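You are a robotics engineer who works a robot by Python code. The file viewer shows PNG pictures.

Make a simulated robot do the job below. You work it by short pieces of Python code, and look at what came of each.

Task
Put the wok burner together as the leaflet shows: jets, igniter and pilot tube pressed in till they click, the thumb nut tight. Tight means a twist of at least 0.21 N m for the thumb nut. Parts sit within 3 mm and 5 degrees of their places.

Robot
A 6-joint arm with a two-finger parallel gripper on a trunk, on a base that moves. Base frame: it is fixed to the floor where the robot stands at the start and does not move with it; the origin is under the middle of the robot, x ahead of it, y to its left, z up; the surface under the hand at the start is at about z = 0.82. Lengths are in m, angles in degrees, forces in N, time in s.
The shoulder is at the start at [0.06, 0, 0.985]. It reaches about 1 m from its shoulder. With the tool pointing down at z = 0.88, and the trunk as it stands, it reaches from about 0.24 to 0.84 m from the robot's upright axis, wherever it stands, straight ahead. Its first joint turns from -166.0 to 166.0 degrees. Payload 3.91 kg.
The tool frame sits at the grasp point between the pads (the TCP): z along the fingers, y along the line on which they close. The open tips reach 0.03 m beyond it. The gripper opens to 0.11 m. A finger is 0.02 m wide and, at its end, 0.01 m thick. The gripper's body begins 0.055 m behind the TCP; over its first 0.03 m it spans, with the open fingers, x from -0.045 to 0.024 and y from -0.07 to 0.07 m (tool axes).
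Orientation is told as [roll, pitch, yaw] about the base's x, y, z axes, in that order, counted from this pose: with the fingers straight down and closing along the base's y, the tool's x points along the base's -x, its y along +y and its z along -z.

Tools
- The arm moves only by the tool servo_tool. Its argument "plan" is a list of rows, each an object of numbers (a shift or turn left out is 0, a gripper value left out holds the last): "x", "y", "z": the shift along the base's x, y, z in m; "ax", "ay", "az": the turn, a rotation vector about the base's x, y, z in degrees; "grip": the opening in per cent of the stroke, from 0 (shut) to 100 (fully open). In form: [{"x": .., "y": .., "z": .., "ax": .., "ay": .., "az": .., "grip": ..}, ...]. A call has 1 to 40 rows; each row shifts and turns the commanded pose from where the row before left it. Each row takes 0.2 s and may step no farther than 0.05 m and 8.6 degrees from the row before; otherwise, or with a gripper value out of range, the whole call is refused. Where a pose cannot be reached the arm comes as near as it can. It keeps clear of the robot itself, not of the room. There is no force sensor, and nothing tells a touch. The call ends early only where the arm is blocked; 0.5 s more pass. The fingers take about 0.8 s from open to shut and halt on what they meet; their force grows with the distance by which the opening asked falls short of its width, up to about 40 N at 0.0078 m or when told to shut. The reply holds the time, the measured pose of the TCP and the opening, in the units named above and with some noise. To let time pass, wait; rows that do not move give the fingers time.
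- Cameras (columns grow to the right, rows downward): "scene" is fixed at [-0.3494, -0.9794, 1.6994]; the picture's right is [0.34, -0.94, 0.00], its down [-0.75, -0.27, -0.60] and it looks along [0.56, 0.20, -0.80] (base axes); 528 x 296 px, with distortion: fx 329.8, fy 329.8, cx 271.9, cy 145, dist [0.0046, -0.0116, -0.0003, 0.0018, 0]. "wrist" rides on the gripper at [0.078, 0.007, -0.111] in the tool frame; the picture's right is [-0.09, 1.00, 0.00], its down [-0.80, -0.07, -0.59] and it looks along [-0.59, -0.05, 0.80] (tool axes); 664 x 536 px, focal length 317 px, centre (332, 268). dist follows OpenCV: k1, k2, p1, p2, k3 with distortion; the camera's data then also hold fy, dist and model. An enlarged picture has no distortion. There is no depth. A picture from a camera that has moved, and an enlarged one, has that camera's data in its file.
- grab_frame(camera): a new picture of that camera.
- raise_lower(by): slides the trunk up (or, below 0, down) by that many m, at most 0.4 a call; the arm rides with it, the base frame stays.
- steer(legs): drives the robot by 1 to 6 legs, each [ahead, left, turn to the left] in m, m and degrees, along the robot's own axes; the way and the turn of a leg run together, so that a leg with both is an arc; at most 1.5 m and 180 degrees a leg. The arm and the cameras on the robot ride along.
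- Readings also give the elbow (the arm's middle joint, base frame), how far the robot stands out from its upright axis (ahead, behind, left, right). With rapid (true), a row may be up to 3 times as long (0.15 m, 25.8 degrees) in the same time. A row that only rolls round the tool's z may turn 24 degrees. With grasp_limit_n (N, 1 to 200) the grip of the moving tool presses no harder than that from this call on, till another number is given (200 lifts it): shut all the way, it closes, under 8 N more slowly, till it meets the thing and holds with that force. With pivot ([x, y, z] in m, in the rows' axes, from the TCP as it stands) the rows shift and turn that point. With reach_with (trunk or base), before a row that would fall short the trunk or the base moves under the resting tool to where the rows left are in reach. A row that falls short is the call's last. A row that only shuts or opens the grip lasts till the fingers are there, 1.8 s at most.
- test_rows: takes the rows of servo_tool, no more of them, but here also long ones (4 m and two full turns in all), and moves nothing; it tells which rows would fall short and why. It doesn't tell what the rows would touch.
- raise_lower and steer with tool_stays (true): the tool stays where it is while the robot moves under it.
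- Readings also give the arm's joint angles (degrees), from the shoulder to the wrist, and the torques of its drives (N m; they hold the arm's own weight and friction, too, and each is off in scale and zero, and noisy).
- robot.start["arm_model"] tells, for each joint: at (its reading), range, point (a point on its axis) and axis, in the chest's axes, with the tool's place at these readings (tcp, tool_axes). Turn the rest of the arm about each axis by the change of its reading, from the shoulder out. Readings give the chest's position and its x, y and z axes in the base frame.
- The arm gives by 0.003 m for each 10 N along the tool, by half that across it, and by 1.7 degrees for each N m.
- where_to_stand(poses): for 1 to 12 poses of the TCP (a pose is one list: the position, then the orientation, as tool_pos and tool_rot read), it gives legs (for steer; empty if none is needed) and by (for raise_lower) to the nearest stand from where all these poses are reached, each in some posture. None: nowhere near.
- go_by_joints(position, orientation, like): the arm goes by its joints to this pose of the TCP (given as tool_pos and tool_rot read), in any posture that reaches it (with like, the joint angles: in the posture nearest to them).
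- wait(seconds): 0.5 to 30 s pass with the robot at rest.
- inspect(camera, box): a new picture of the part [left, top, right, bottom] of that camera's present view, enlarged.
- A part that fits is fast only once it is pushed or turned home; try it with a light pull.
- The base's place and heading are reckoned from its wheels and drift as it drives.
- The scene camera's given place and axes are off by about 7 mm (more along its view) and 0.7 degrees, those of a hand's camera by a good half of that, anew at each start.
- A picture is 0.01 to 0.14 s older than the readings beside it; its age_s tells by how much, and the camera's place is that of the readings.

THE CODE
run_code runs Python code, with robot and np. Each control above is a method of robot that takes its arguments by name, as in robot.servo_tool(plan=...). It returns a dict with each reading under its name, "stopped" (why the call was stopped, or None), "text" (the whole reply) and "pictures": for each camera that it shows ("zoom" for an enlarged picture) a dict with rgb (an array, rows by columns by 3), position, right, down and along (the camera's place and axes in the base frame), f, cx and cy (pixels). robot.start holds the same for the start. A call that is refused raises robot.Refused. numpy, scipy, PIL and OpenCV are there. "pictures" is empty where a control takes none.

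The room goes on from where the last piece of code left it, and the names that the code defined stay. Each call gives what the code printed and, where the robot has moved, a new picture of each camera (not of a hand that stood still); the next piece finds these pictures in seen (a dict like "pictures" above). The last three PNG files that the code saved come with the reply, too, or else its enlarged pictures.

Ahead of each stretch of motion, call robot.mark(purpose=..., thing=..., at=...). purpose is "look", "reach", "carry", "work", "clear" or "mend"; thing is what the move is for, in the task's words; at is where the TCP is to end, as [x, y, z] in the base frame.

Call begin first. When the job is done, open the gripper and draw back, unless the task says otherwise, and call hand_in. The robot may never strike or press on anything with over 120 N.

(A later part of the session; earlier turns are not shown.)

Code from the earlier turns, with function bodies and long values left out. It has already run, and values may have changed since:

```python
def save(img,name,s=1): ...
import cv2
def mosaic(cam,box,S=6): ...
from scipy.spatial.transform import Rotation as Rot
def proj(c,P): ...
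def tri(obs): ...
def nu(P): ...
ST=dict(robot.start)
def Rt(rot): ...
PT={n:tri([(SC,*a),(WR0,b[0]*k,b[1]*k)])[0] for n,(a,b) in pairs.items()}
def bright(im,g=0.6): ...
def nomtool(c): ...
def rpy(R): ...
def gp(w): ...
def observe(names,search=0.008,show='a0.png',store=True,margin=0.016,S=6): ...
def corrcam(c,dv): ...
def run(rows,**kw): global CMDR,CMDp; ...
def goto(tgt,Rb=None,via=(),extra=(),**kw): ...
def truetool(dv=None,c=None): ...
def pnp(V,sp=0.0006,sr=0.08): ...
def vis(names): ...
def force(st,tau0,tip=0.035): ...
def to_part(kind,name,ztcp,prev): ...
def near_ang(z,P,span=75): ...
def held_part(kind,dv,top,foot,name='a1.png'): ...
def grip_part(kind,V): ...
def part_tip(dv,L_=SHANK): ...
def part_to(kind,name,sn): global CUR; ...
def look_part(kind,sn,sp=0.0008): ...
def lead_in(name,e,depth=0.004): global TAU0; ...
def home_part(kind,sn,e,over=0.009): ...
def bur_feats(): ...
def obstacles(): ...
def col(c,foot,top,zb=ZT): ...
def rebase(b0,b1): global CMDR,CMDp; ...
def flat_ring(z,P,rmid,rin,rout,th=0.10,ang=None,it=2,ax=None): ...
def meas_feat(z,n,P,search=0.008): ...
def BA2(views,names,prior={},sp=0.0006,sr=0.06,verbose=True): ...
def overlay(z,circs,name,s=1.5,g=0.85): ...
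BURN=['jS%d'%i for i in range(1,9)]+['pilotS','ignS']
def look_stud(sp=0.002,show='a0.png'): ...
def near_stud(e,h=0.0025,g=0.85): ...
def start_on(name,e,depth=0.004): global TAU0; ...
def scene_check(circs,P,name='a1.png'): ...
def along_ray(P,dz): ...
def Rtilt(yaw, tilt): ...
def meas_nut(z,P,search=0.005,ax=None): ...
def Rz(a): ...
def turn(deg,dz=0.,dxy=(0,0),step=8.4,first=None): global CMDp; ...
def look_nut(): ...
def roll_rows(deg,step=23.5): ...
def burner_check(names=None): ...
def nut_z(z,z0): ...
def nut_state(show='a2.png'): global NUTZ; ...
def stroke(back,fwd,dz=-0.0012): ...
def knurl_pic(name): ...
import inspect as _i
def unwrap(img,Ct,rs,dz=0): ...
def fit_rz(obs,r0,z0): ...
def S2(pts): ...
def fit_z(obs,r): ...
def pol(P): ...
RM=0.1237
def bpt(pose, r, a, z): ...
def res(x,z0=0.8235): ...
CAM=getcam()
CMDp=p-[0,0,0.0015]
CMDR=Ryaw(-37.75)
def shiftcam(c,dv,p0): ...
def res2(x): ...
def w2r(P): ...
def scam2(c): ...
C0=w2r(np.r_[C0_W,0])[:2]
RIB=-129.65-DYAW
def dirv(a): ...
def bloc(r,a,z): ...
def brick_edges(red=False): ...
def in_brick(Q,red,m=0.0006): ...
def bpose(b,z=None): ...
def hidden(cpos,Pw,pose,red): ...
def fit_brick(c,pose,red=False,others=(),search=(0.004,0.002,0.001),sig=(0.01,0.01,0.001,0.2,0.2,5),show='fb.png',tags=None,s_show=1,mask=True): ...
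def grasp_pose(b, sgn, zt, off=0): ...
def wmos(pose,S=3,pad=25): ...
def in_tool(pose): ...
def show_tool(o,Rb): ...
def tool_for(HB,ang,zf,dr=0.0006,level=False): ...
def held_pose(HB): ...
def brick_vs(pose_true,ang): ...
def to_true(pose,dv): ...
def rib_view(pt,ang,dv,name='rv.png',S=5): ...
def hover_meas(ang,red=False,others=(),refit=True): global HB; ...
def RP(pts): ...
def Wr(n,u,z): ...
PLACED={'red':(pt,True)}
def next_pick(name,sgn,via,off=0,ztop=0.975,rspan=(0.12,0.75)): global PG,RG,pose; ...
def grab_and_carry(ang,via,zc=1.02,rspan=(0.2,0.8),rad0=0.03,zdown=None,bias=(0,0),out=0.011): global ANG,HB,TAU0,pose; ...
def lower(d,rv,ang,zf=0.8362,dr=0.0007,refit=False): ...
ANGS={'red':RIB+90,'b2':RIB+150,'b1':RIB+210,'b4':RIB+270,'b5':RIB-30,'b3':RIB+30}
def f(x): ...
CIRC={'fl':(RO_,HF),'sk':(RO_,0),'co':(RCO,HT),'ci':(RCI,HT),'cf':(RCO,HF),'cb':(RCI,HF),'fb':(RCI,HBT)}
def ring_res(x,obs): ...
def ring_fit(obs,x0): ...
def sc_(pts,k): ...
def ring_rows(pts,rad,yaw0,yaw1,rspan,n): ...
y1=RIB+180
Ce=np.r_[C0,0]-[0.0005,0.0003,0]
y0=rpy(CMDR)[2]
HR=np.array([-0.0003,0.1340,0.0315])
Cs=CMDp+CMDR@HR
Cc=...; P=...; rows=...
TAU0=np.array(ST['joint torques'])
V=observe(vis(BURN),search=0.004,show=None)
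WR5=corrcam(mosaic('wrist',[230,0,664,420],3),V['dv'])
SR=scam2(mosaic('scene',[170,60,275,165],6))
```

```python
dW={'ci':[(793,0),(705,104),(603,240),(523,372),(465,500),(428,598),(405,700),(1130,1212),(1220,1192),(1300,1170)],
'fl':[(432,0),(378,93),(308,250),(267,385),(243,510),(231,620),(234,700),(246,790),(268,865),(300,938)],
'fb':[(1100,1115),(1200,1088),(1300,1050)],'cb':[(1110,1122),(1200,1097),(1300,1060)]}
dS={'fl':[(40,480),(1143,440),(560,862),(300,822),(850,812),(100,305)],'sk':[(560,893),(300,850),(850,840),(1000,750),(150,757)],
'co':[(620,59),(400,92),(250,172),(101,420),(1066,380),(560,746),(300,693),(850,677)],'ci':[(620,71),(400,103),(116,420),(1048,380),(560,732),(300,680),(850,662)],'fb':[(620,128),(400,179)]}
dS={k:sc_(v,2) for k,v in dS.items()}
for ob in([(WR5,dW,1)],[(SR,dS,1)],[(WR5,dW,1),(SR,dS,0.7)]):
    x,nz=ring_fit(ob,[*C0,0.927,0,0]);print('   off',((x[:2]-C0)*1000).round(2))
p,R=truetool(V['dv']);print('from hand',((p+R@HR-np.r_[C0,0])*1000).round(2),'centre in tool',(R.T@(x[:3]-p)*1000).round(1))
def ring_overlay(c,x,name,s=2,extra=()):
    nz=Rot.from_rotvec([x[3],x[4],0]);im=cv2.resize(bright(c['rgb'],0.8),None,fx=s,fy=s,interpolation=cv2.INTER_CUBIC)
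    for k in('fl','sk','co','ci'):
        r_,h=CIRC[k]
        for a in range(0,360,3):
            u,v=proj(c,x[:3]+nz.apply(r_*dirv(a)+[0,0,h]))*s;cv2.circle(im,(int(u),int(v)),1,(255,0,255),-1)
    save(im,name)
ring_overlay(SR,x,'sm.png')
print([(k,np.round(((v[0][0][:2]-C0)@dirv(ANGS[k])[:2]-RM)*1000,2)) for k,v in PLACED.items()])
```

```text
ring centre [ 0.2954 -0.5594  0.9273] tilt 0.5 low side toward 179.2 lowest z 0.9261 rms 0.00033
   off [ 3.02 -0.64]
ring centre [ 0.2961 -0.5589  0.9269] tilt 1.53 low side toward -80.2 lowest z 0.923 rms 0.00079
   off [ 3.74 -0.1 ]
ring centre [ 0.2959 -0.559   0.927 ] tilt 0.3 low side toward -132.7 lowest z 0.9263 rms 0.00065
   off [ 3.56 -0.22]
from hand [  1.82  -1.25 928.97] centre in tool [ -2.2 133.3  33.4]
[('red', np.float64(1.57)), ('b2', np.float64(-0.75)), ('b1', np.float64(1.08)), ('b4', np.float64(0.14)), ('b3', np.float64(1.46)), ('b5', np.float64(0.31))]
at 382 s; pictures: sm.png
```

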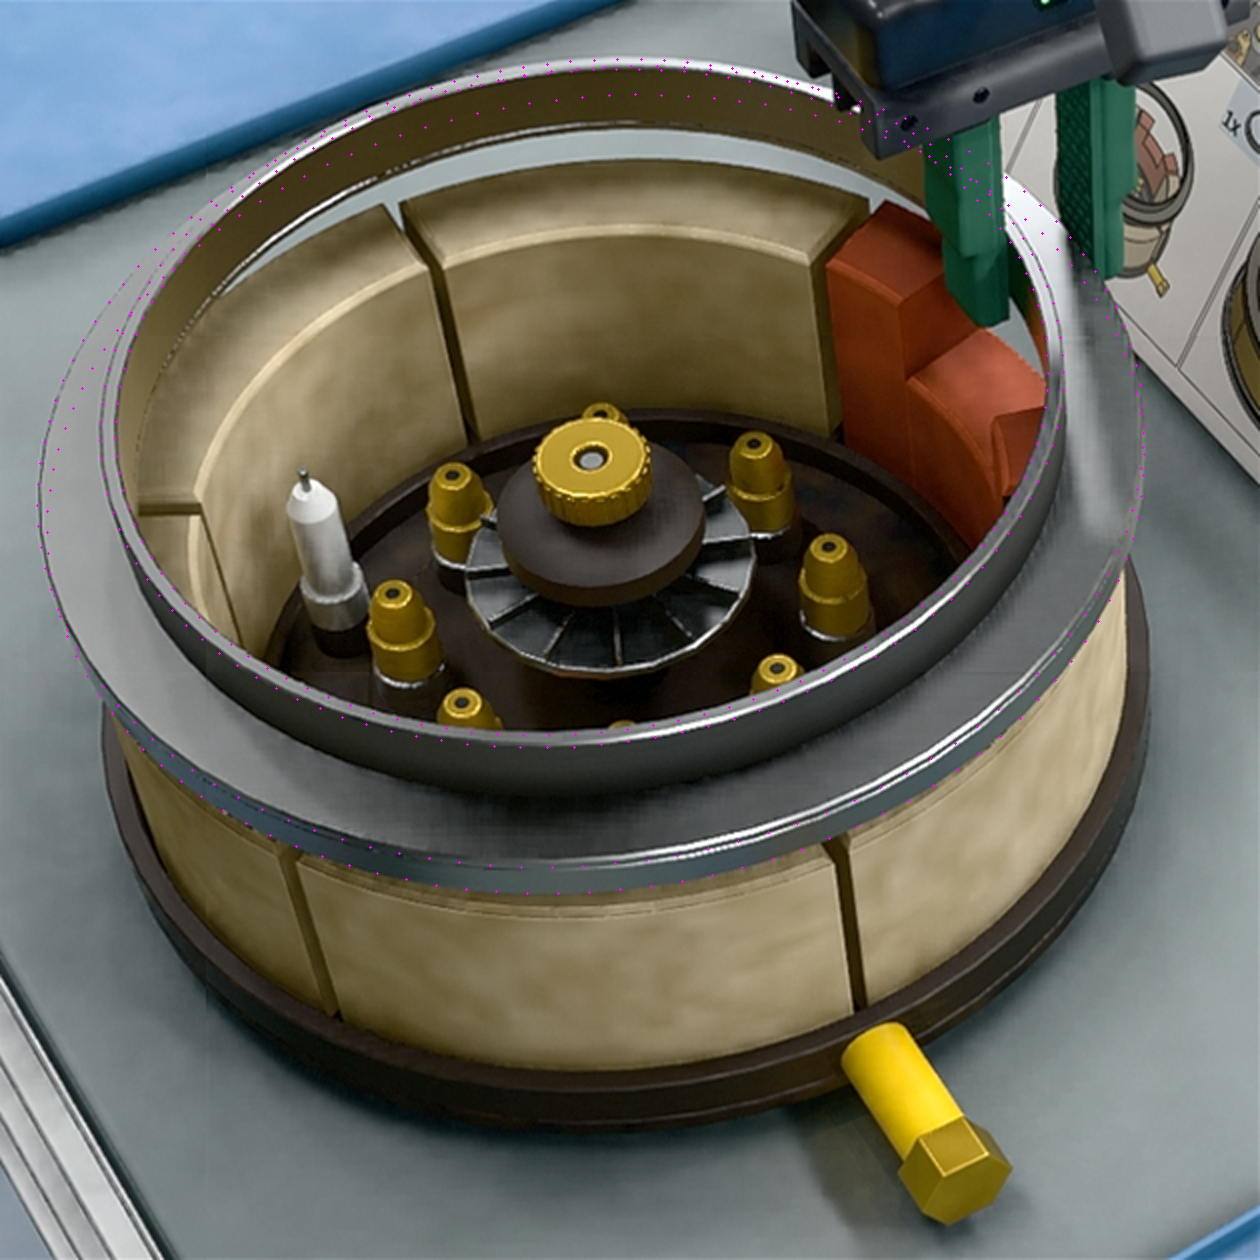

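```python
c=np.array([-0.0027,0.0002]);dz=-0.0218
w=np.array([0.07,0.15,0.19,0.19,0.16,0.12,0.08,0.04]);cw=np.array([0.6,0.4,0,0,0,0,0,0])
run([dict(x=float(c[0]*b),y=float(c[1]*b),z=float(dz*a)) for a,b in zip(w,cw)])
print(force(ST,TAU0,0.03).round(1),np.array(ST['joint torques'])-TAU0)
V=observe(vis(BURN),search=0.004,show=None);pnp(V,sp=0.003,sr=0.3)
p,R=truetool(V['dv']);HR2=np.array([-0.0018,0.1335,0.033]);print('from hand',((p+R@HR2-np.r_[C0,0])*1000).round(2))
WR6=corrcam(mosaic('wrist',[230,0,664,420],3),V['dv']);save(bright(WR6['rgb'],0.8),'wr.png')
SR=scam2(mosaic('scene',[170,60,275,165],6));save(cv2.resize(SR['rgb'],None,fx=2,fy=2,interpolation=cv2.INTER_CUBIC),'sm.png')
```

```text
[8 rows t=383.7] cmd [ 0.3924 -0.6444  0.9362] meas-cmd [ 2.1 -2.4  1.5] [ 0.8 -2.3  2.6] rot [ 0.14  0.59 -0.09] open 0.0251 tau [0.94, -28.49, -0.65, -8.82, -0.97, 0.38, -0.3]
[-1.1  1.8  2.6] [ 0.78  0.71  0.01  0.71 -0.18 -0.46 -0.23]
jS4 True [-0.11 -0.05  0.  ] [2.1] | jS5 True [-0.12 -0.09  0.  ] [2.09] | jS6 True [-0.19 -0.11  0.  ] [2.09] | jS7 True [-0.27 -0.11  0.  ] [2.09] | jS8 True [-0.32 -0.06  0.  ] [2.1] | 
  pnp n 5 [ 0.32  0.3  -0.22] [0.02 0.02 0.08] rms mm 0.005
from hand [  0.23  -1.28 905.79]
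at 384 s; pictures: scene, wrist, wr.png, sm.png
```

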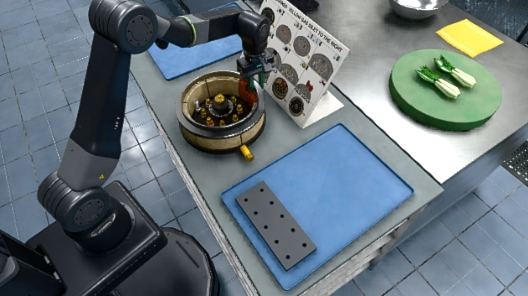

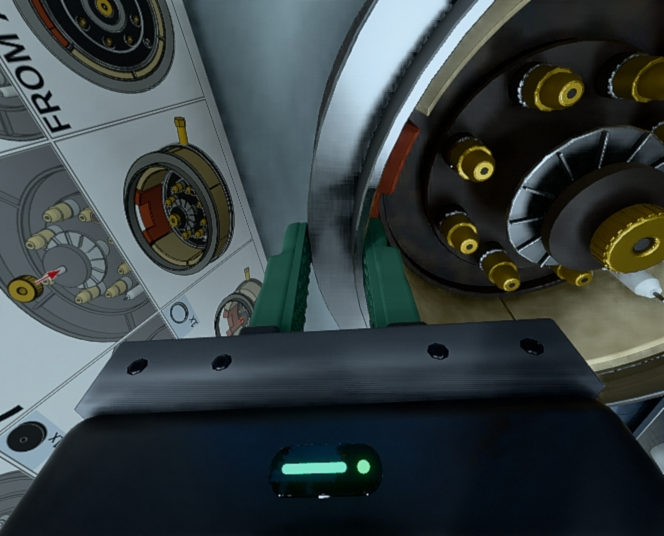

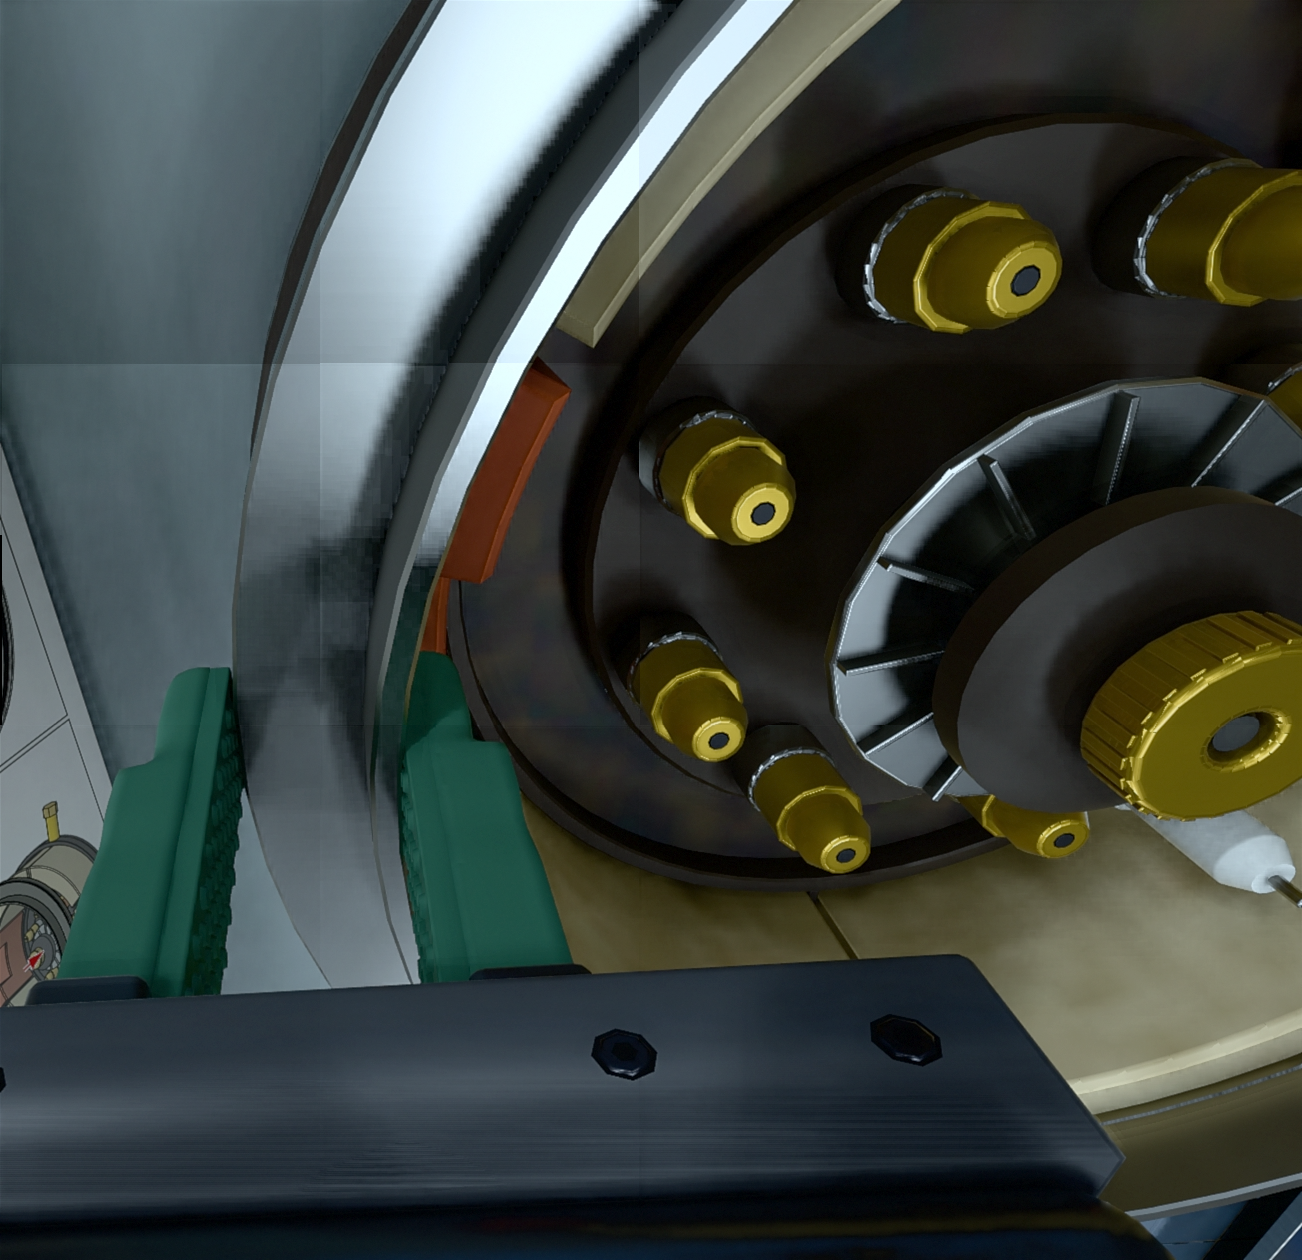

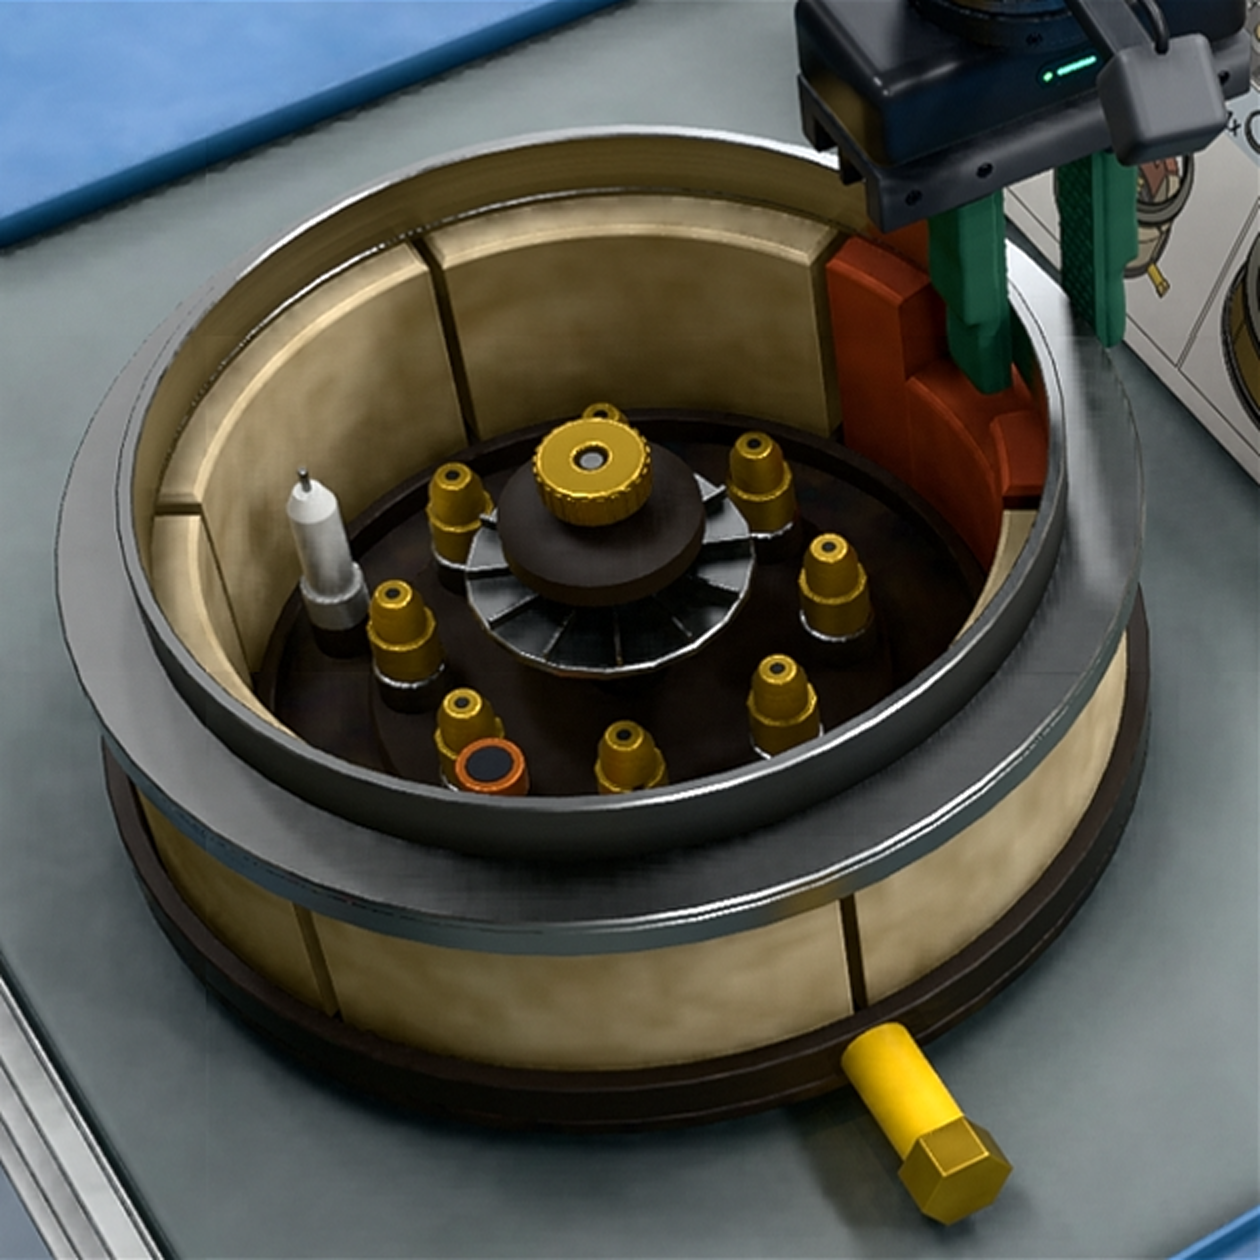

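```python
dW2=dict(dW);dW2['fb']=[(1100,1117),(1200,1089),(1300,1053)];dW2['cb']=[(1110,1124),(1200,1099),(1300,1063)];dW2['ci']=dW['ci'][:7]+[(1130,1214),(1220,1194),(1300,1173)]
dS={'fl':[(56,540),(1145,510),(560,923),(300,878),(850,876),(120,360)],'sk':[(560,955),(300,906),(850,897),(1000,803),(150,800)],
'co':[(620,125),(400,160),(250,243),(116,480),(1068,450),(560,810),(300,752),(850,743)],'ci':[(620,137),(400,171),(131,480),(1050,450),(560,797),(300,739),(850,728)],'fb':[(620,193),(400,246)]}
dS={k:sc_(v,2) for k,v in dS.items()}
for ob in([(WR6,dW2,1)],[(SR,dS,1)],[(WR6,dW2,1),(SR,dS,0.7)]):
    x,nz=ring_fit(ob,[*C0,0.907,0,0]);print('   off',((x[:2]-C0)*1000).round(2))
ring_overlay(SR,np.r_[C0,0.9066,0,0],'sm.png')
```

```text
ring centre [ 0.2924 -0.5603  0.9061] tilt 0.2 low side toward -149.5 lowest z 0.9056 rms 0.00032
   off [ 0.04 -1.54]
ring centre [ 0.2924 -0.5601  0.9069] tilt 1.4 low side toward -77.4 lowest z 0.9033 rms 0.0007
   off [ 0.09 -1.26]
ring centre [ 0.2931 -0.5598  0.9056] tilt 0.35 low side toward -91.0 lowest z 0.9047 rms 0.00059
   off [ 0.7  -1.02]
at 384 s; pictures: sm.png
```

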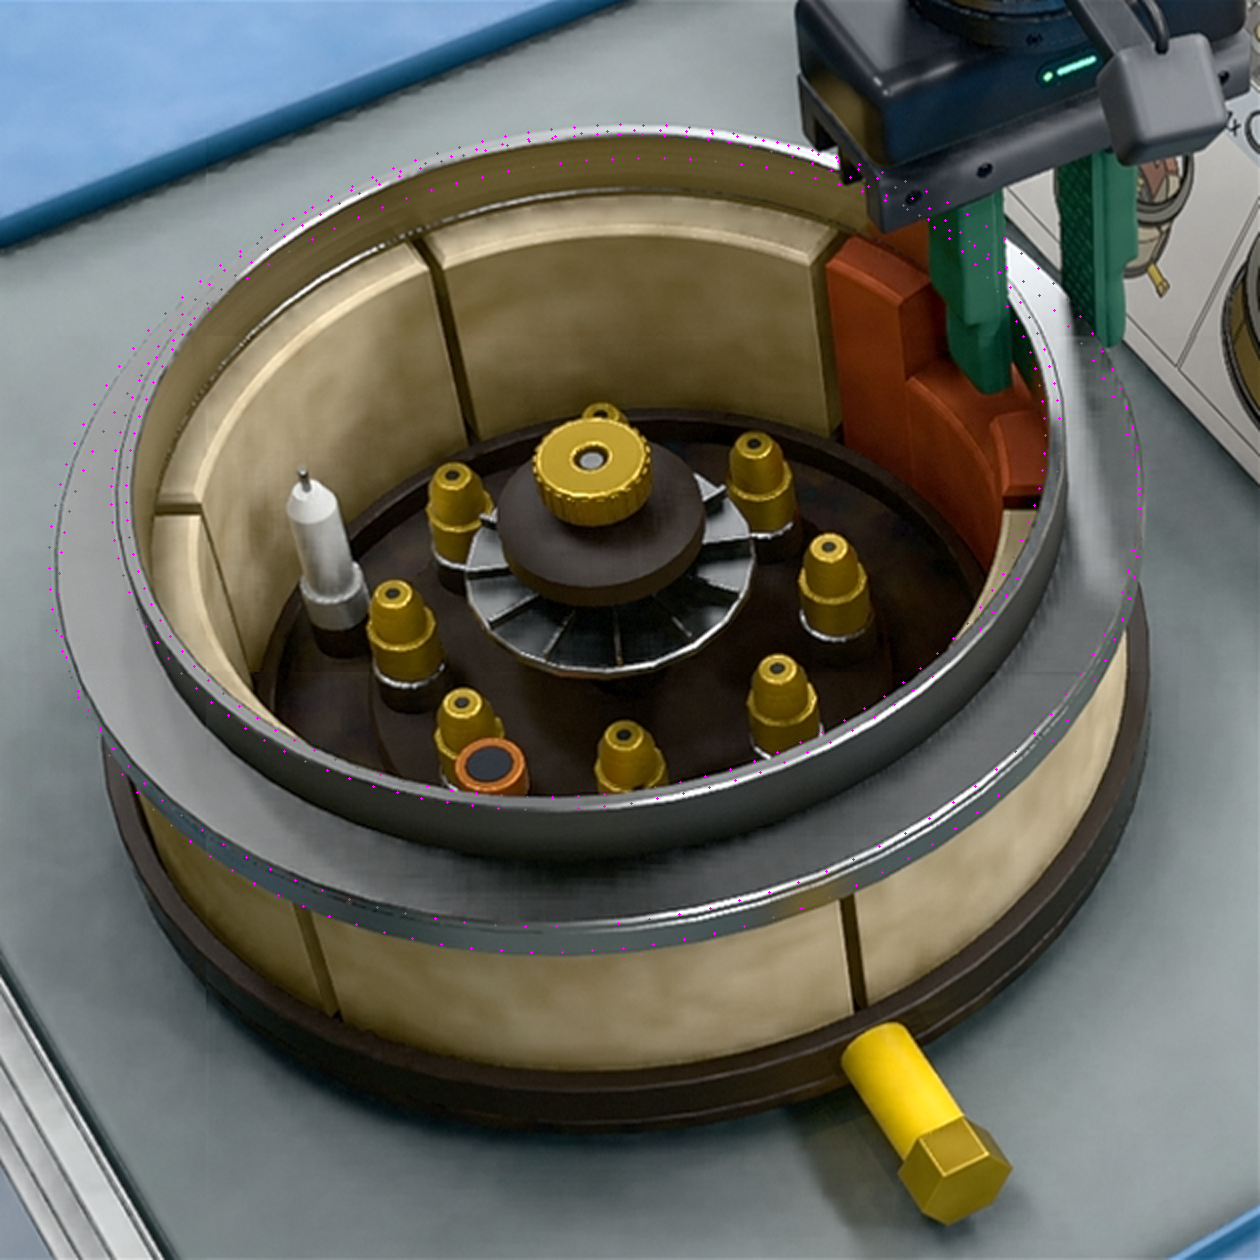

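```python
run([dict(y=0.0006,z=-0.0003),dict(y=0.0002,z=-0.0011)])
print(force(ST,TAU0,0.03).round(1))
PE=Wr(0.46,-0.36,1.12)
robot.mark(purpose='clear',thing='steel ring',at=[float(v) for v in PE])
run([dict(grip=gp(0.042))])
goto(PE,via=[np.array([*CMDp[:2],1.045])],rad=0.05,grip=100,grip_at=0.25,v0=0.01)
V=observe(vis(BURN),search=0.005,show='a0.png');pnp(V,sp=0.003,sr=0.3)
WF=corrcam(mosaic('wrist',[40,0,460,340],3),V['dv']);save(bright(WF['rgb'],0.8),'wr.png')
SR=scam2(mosaic('scene',[170,60,275,165],6));ring_overlay(SR,np.r_[C0,0.9062,0,0],'sm.png')
```

```text
[2 rows t=384.4] cmd [ 0.3924 -0.6436  0.9348] meas-cmd [ 0.2 -1.6  3.9] [-0.1 -2.4  2.8] rot [ 0.2   0.42 -0.05] open 0.0251 tau [-0.63, -25.2, -0.35, -7.72, -0.35, 0.84, -0.22]
[-0.3 -0.7  6. ]
[1 rows t=385.8] cmd [ 0.3924 -0.6436  0.9348] meas-cmd [-0.4 -0.9  0.6] [-2.1 -1.4 -0.5] rot [-0.43  0.22  0.03] open 0.0423 tau [0.52, -25.41, -0.51, -7.63, -0.68, -0.14, -0.11]
[12 rows t=388.9] cmd [ 0.1531 -0.5561  1.12  ] meas-cmd [-2.1  0.4  0.7] [-1.9 -0.6  1.3] rot [ 0.    0.29 -0.03] open 0.1099 tau [0.1, -8.82, -0.5, -8.84, -0.85, -0.01, -0.12]
jS1 True [-0.24  0.18  0.  ] [2.07] | jS2 True [-0.19  0.25  0.  ] [2.06] | jS3 True [-0.09  0.27  0.  ] [2.06] | jS4 True [-0.03  0.21  0.  ] [2.06] | jS5 True [-0.    0.11  0.  ] [2.06] | jS7 True [-0.13  0.    0.  ] [2.06] | jS8 True [-0.22  0.08  0.  ] [2.06] | pilotS True [-0.26  0.31  0.  ] [6.3] | ignS True [0.11 0.43 0.  ] [4.04] | 
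  pnp n 9 [ 0.34 -0.25 -0.78] [-0.   -0.04  0.09] rms mm 0.028
at 389 s; pictures: scene, wrist, a0.png, wr.png, sm.png
```

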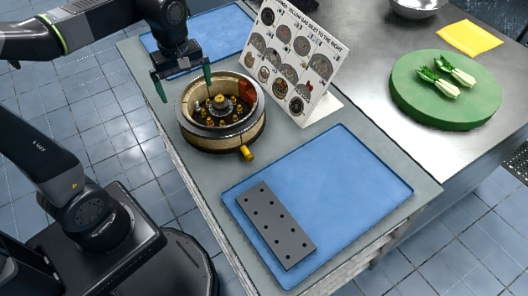

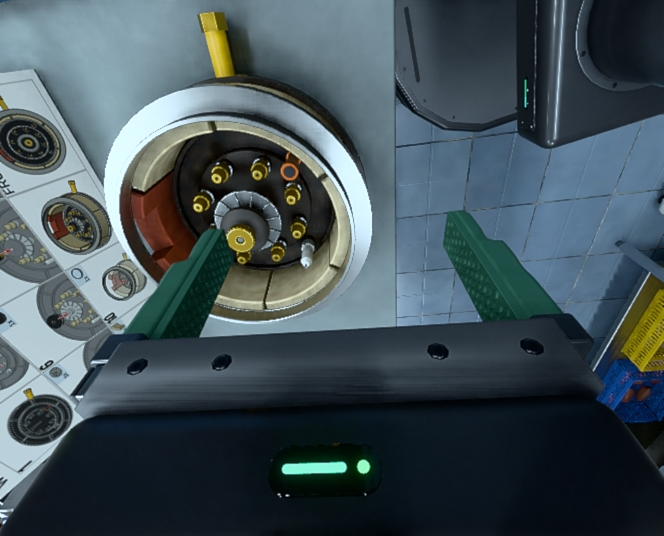

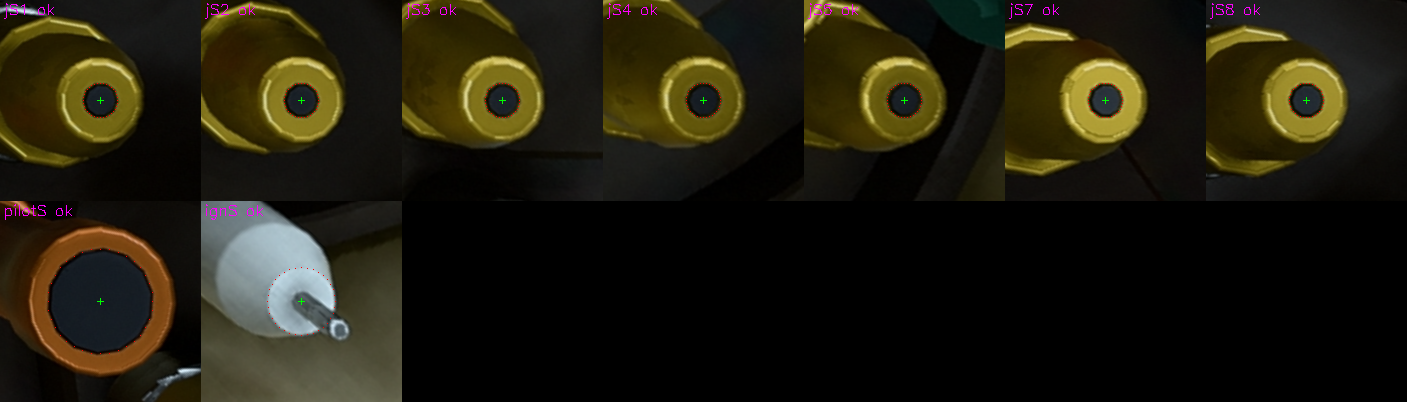

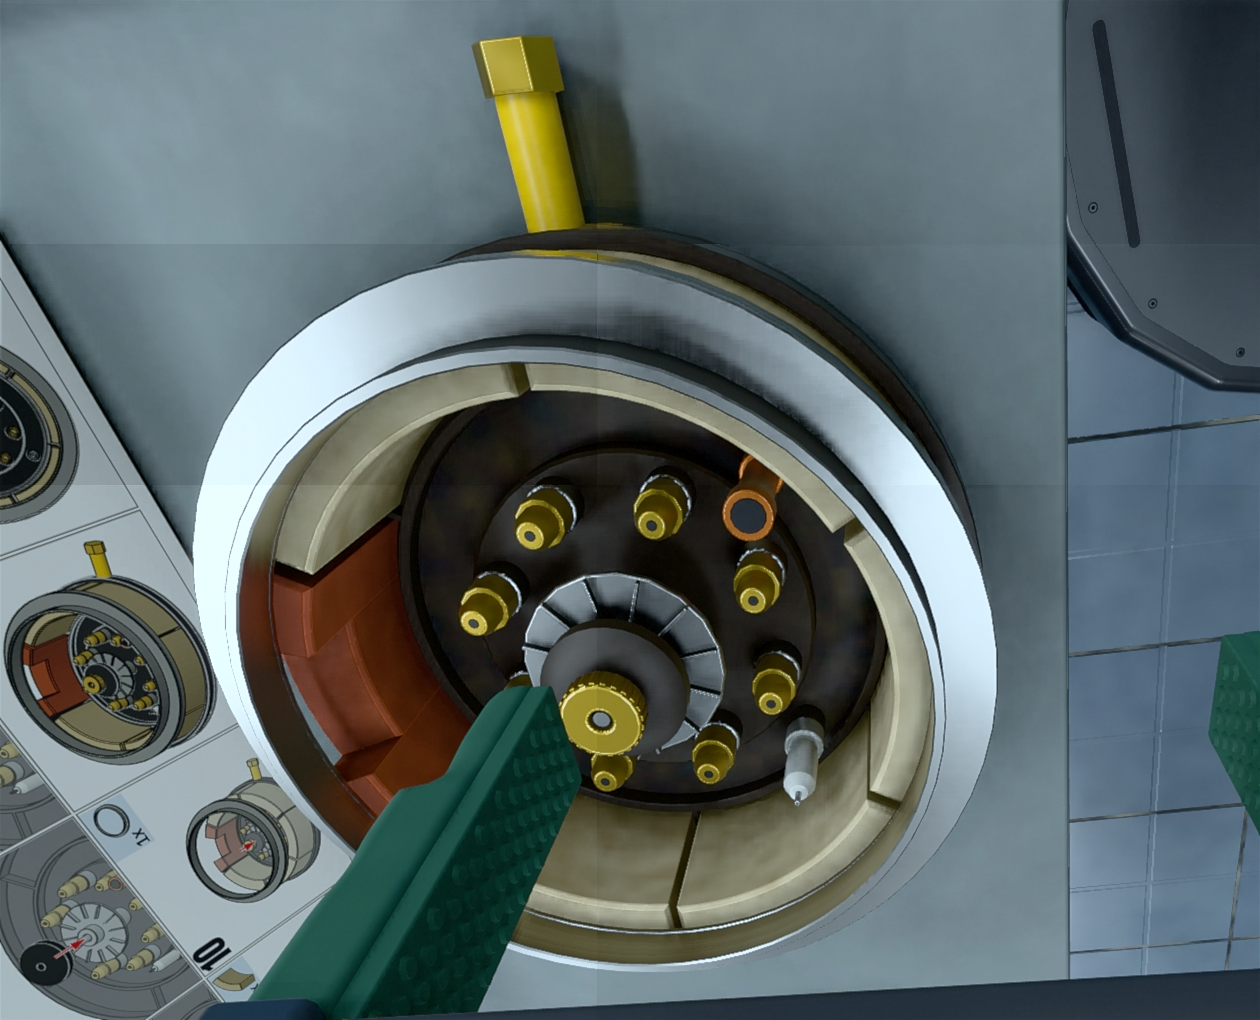

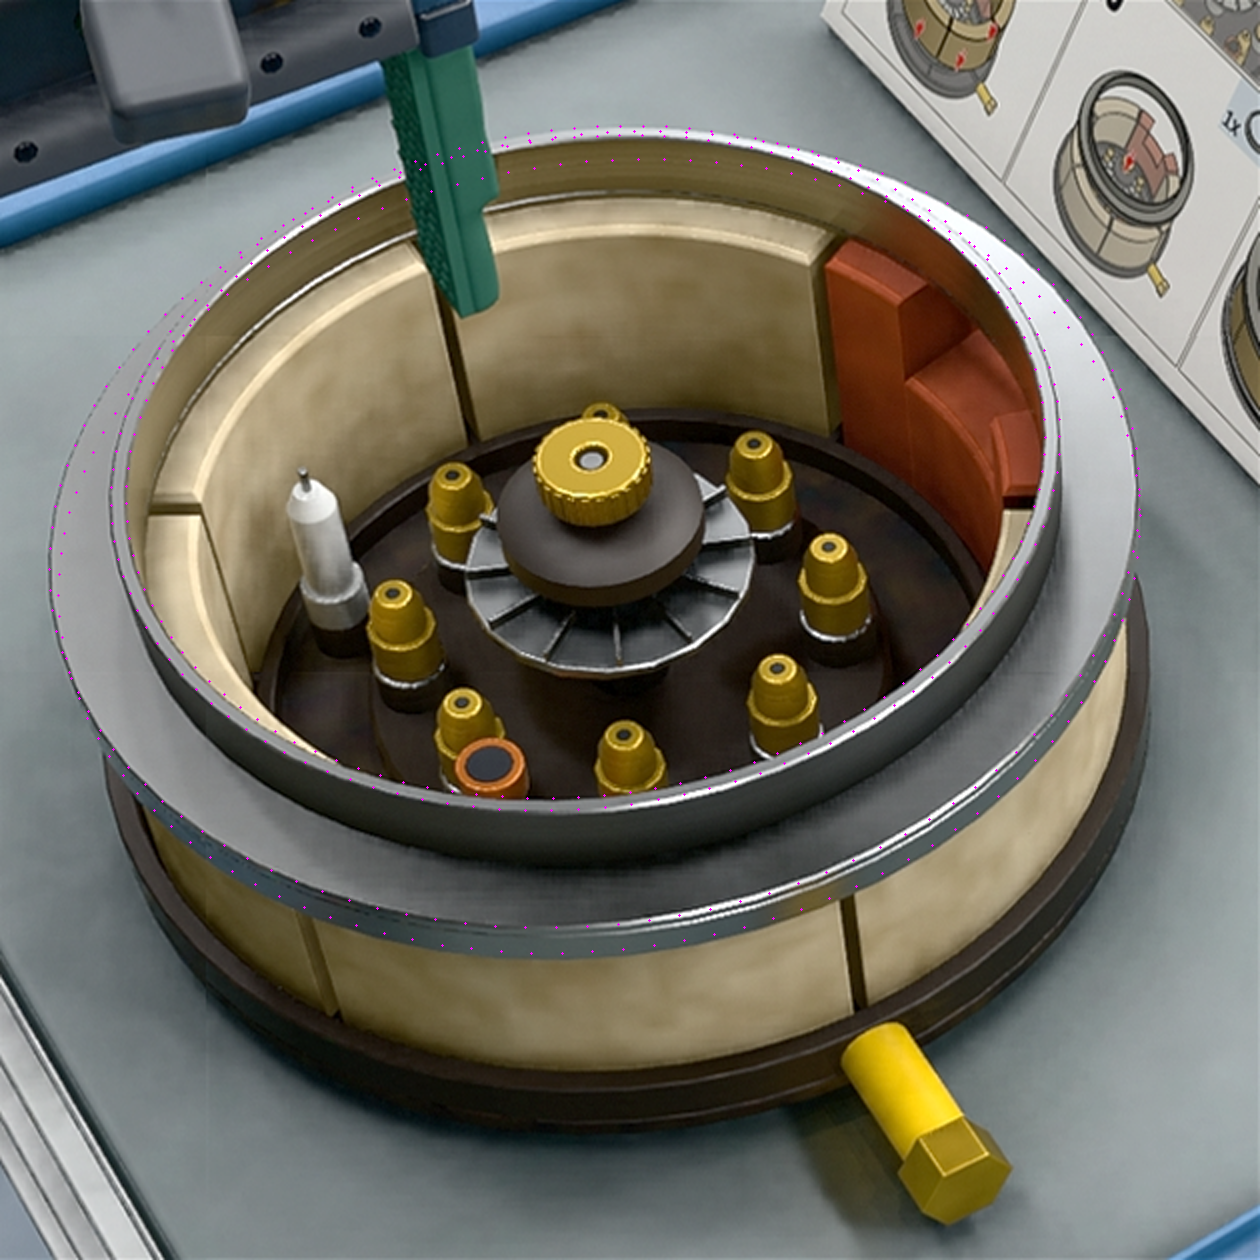

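```python
dW={'fl':[(193,560),(207,465),(250,381),(355,296),(440,265),(997,680),(985,595),(940,475),(968,800),(900,893)],
'ci':[(239,600),(252,530),(300,450),(400,386),(520,362),(650,381),(770,440),(870,535),(920,625),(934,700)]}
dS={'fl':[(48,560),(1138,510),(560,926),(300,884),(850,877),(120,352)],'sk':[(560,958),(300,912),(850,897),(1000,800),(150,812)],
'co':[(620,127),(800,149),(250,241),(109,480),(1062,450),(560,813),(300,758),(850,744)],'ci':[(620,139),(800,161),(125,480),(1044,450),(560,800),(300,745),(850,729)],'fb':[(620,196),(400,247)]}
dS={k:sc_(v,2) for k,v in dS.items()}
for ob in([(WF,dW,1)],[(WF,dW,1),(SR,dS,0.7)]):
    x,nz=ring_fit(ob,[*C0,0.906,0,0]);print('   off',((x[:2]-C0)*1000).round(2))
ring_overlay(WF,np.r_[C0,0.9055,0,0],'wr.png',1)
P_,e=tri([(WF,601,719),(SR,591/2,459/2)]);print('stud top',P_,e,PT['stud'])
a=robot.start['pictures']['scene']['rgb'];b=robot.grab_frame(camera='scene')['pictures']['scene']['rgb']
save(cv2.resize(np.vstack([a,b]),None,fx=2,fy=2,interpolation=cv2.INTER_CUBIC),'a1.png')
```

```text
ring centre [ 0.2922 -0.5588  0.9056] tilt 0.8 low side toward -150.7 lowest z 0.9035 rms 0.00045
   off [-0.17 -0.03]
ring centre [ 0.2918 -0.5589  0.906 ] tilt 0.67 low side toward -101.4 lowest z 0.9043 rms 0.00057
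   off [-0.59 -0.08]
stud top [ 0.2905 -0.5597  0.9334] [0.00022601949263952362, 0.00022601949263952368] [ 0.2924 -0.5588  0.9302]
at 389 s; pictures: wr.png, a1.png
```

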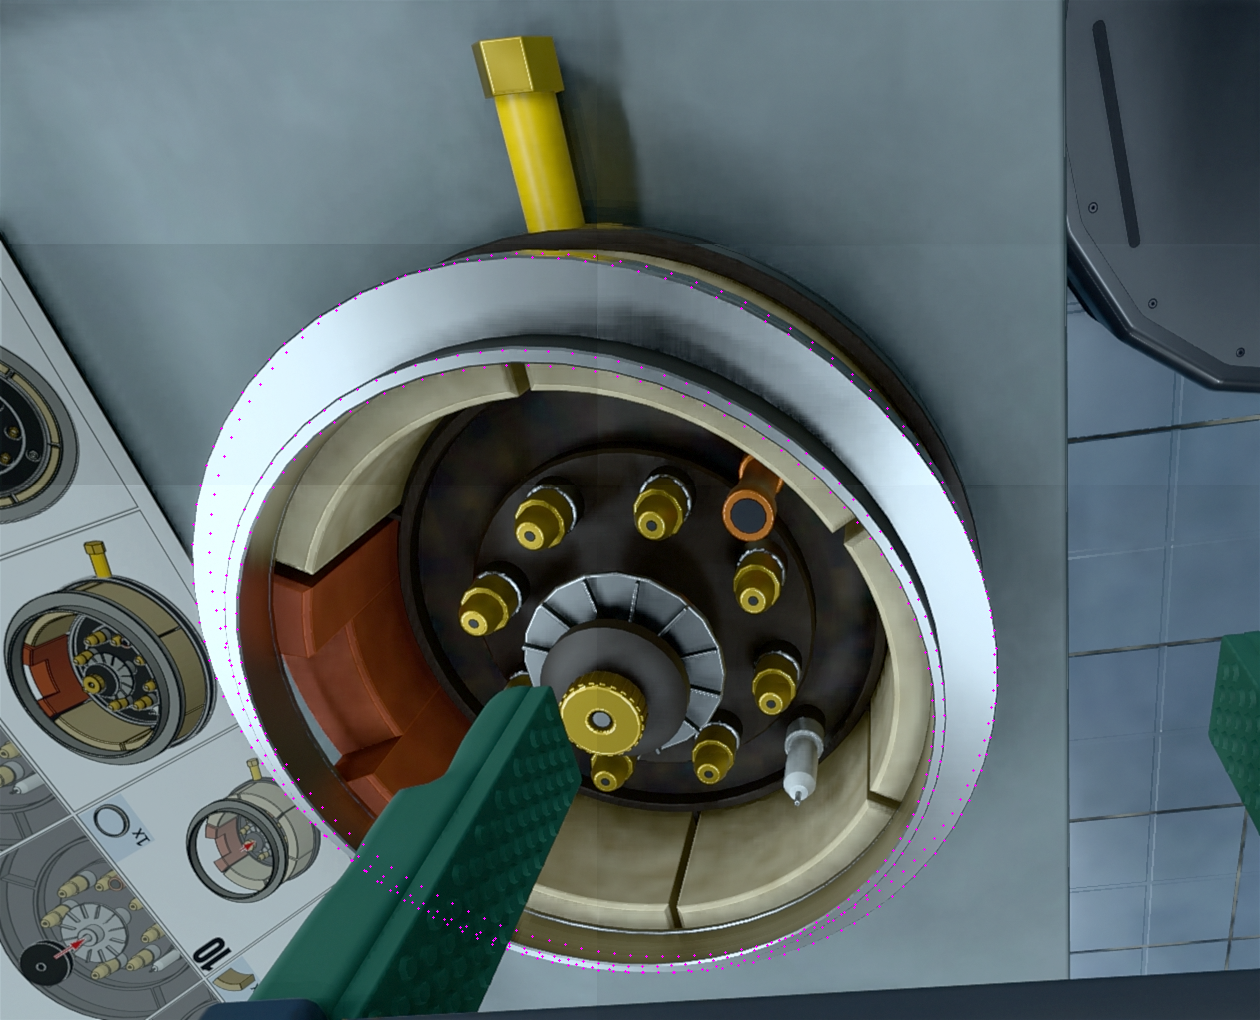

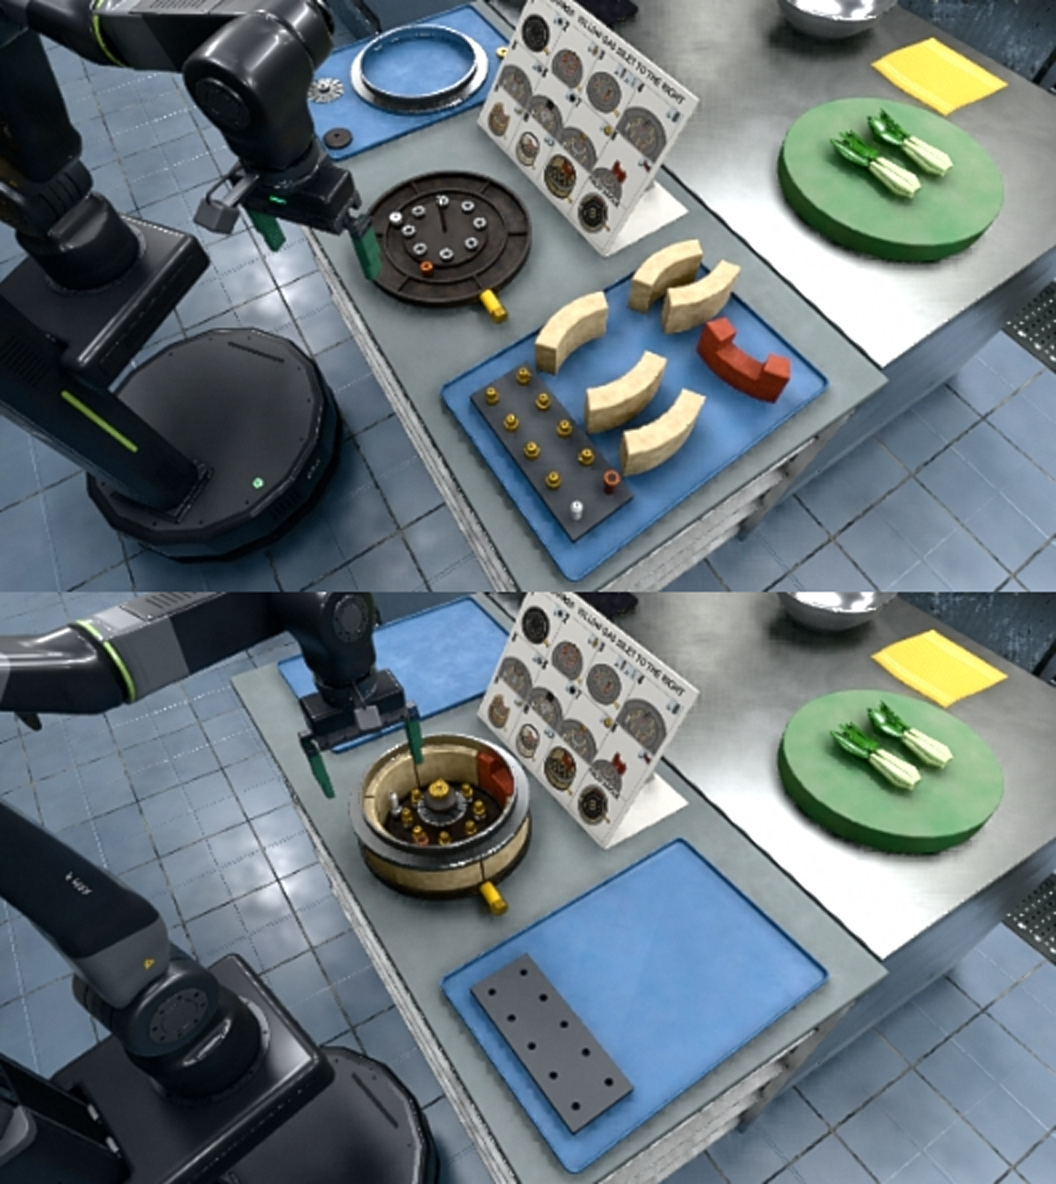

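Request:
hand_in()

```text
Handed in.
```

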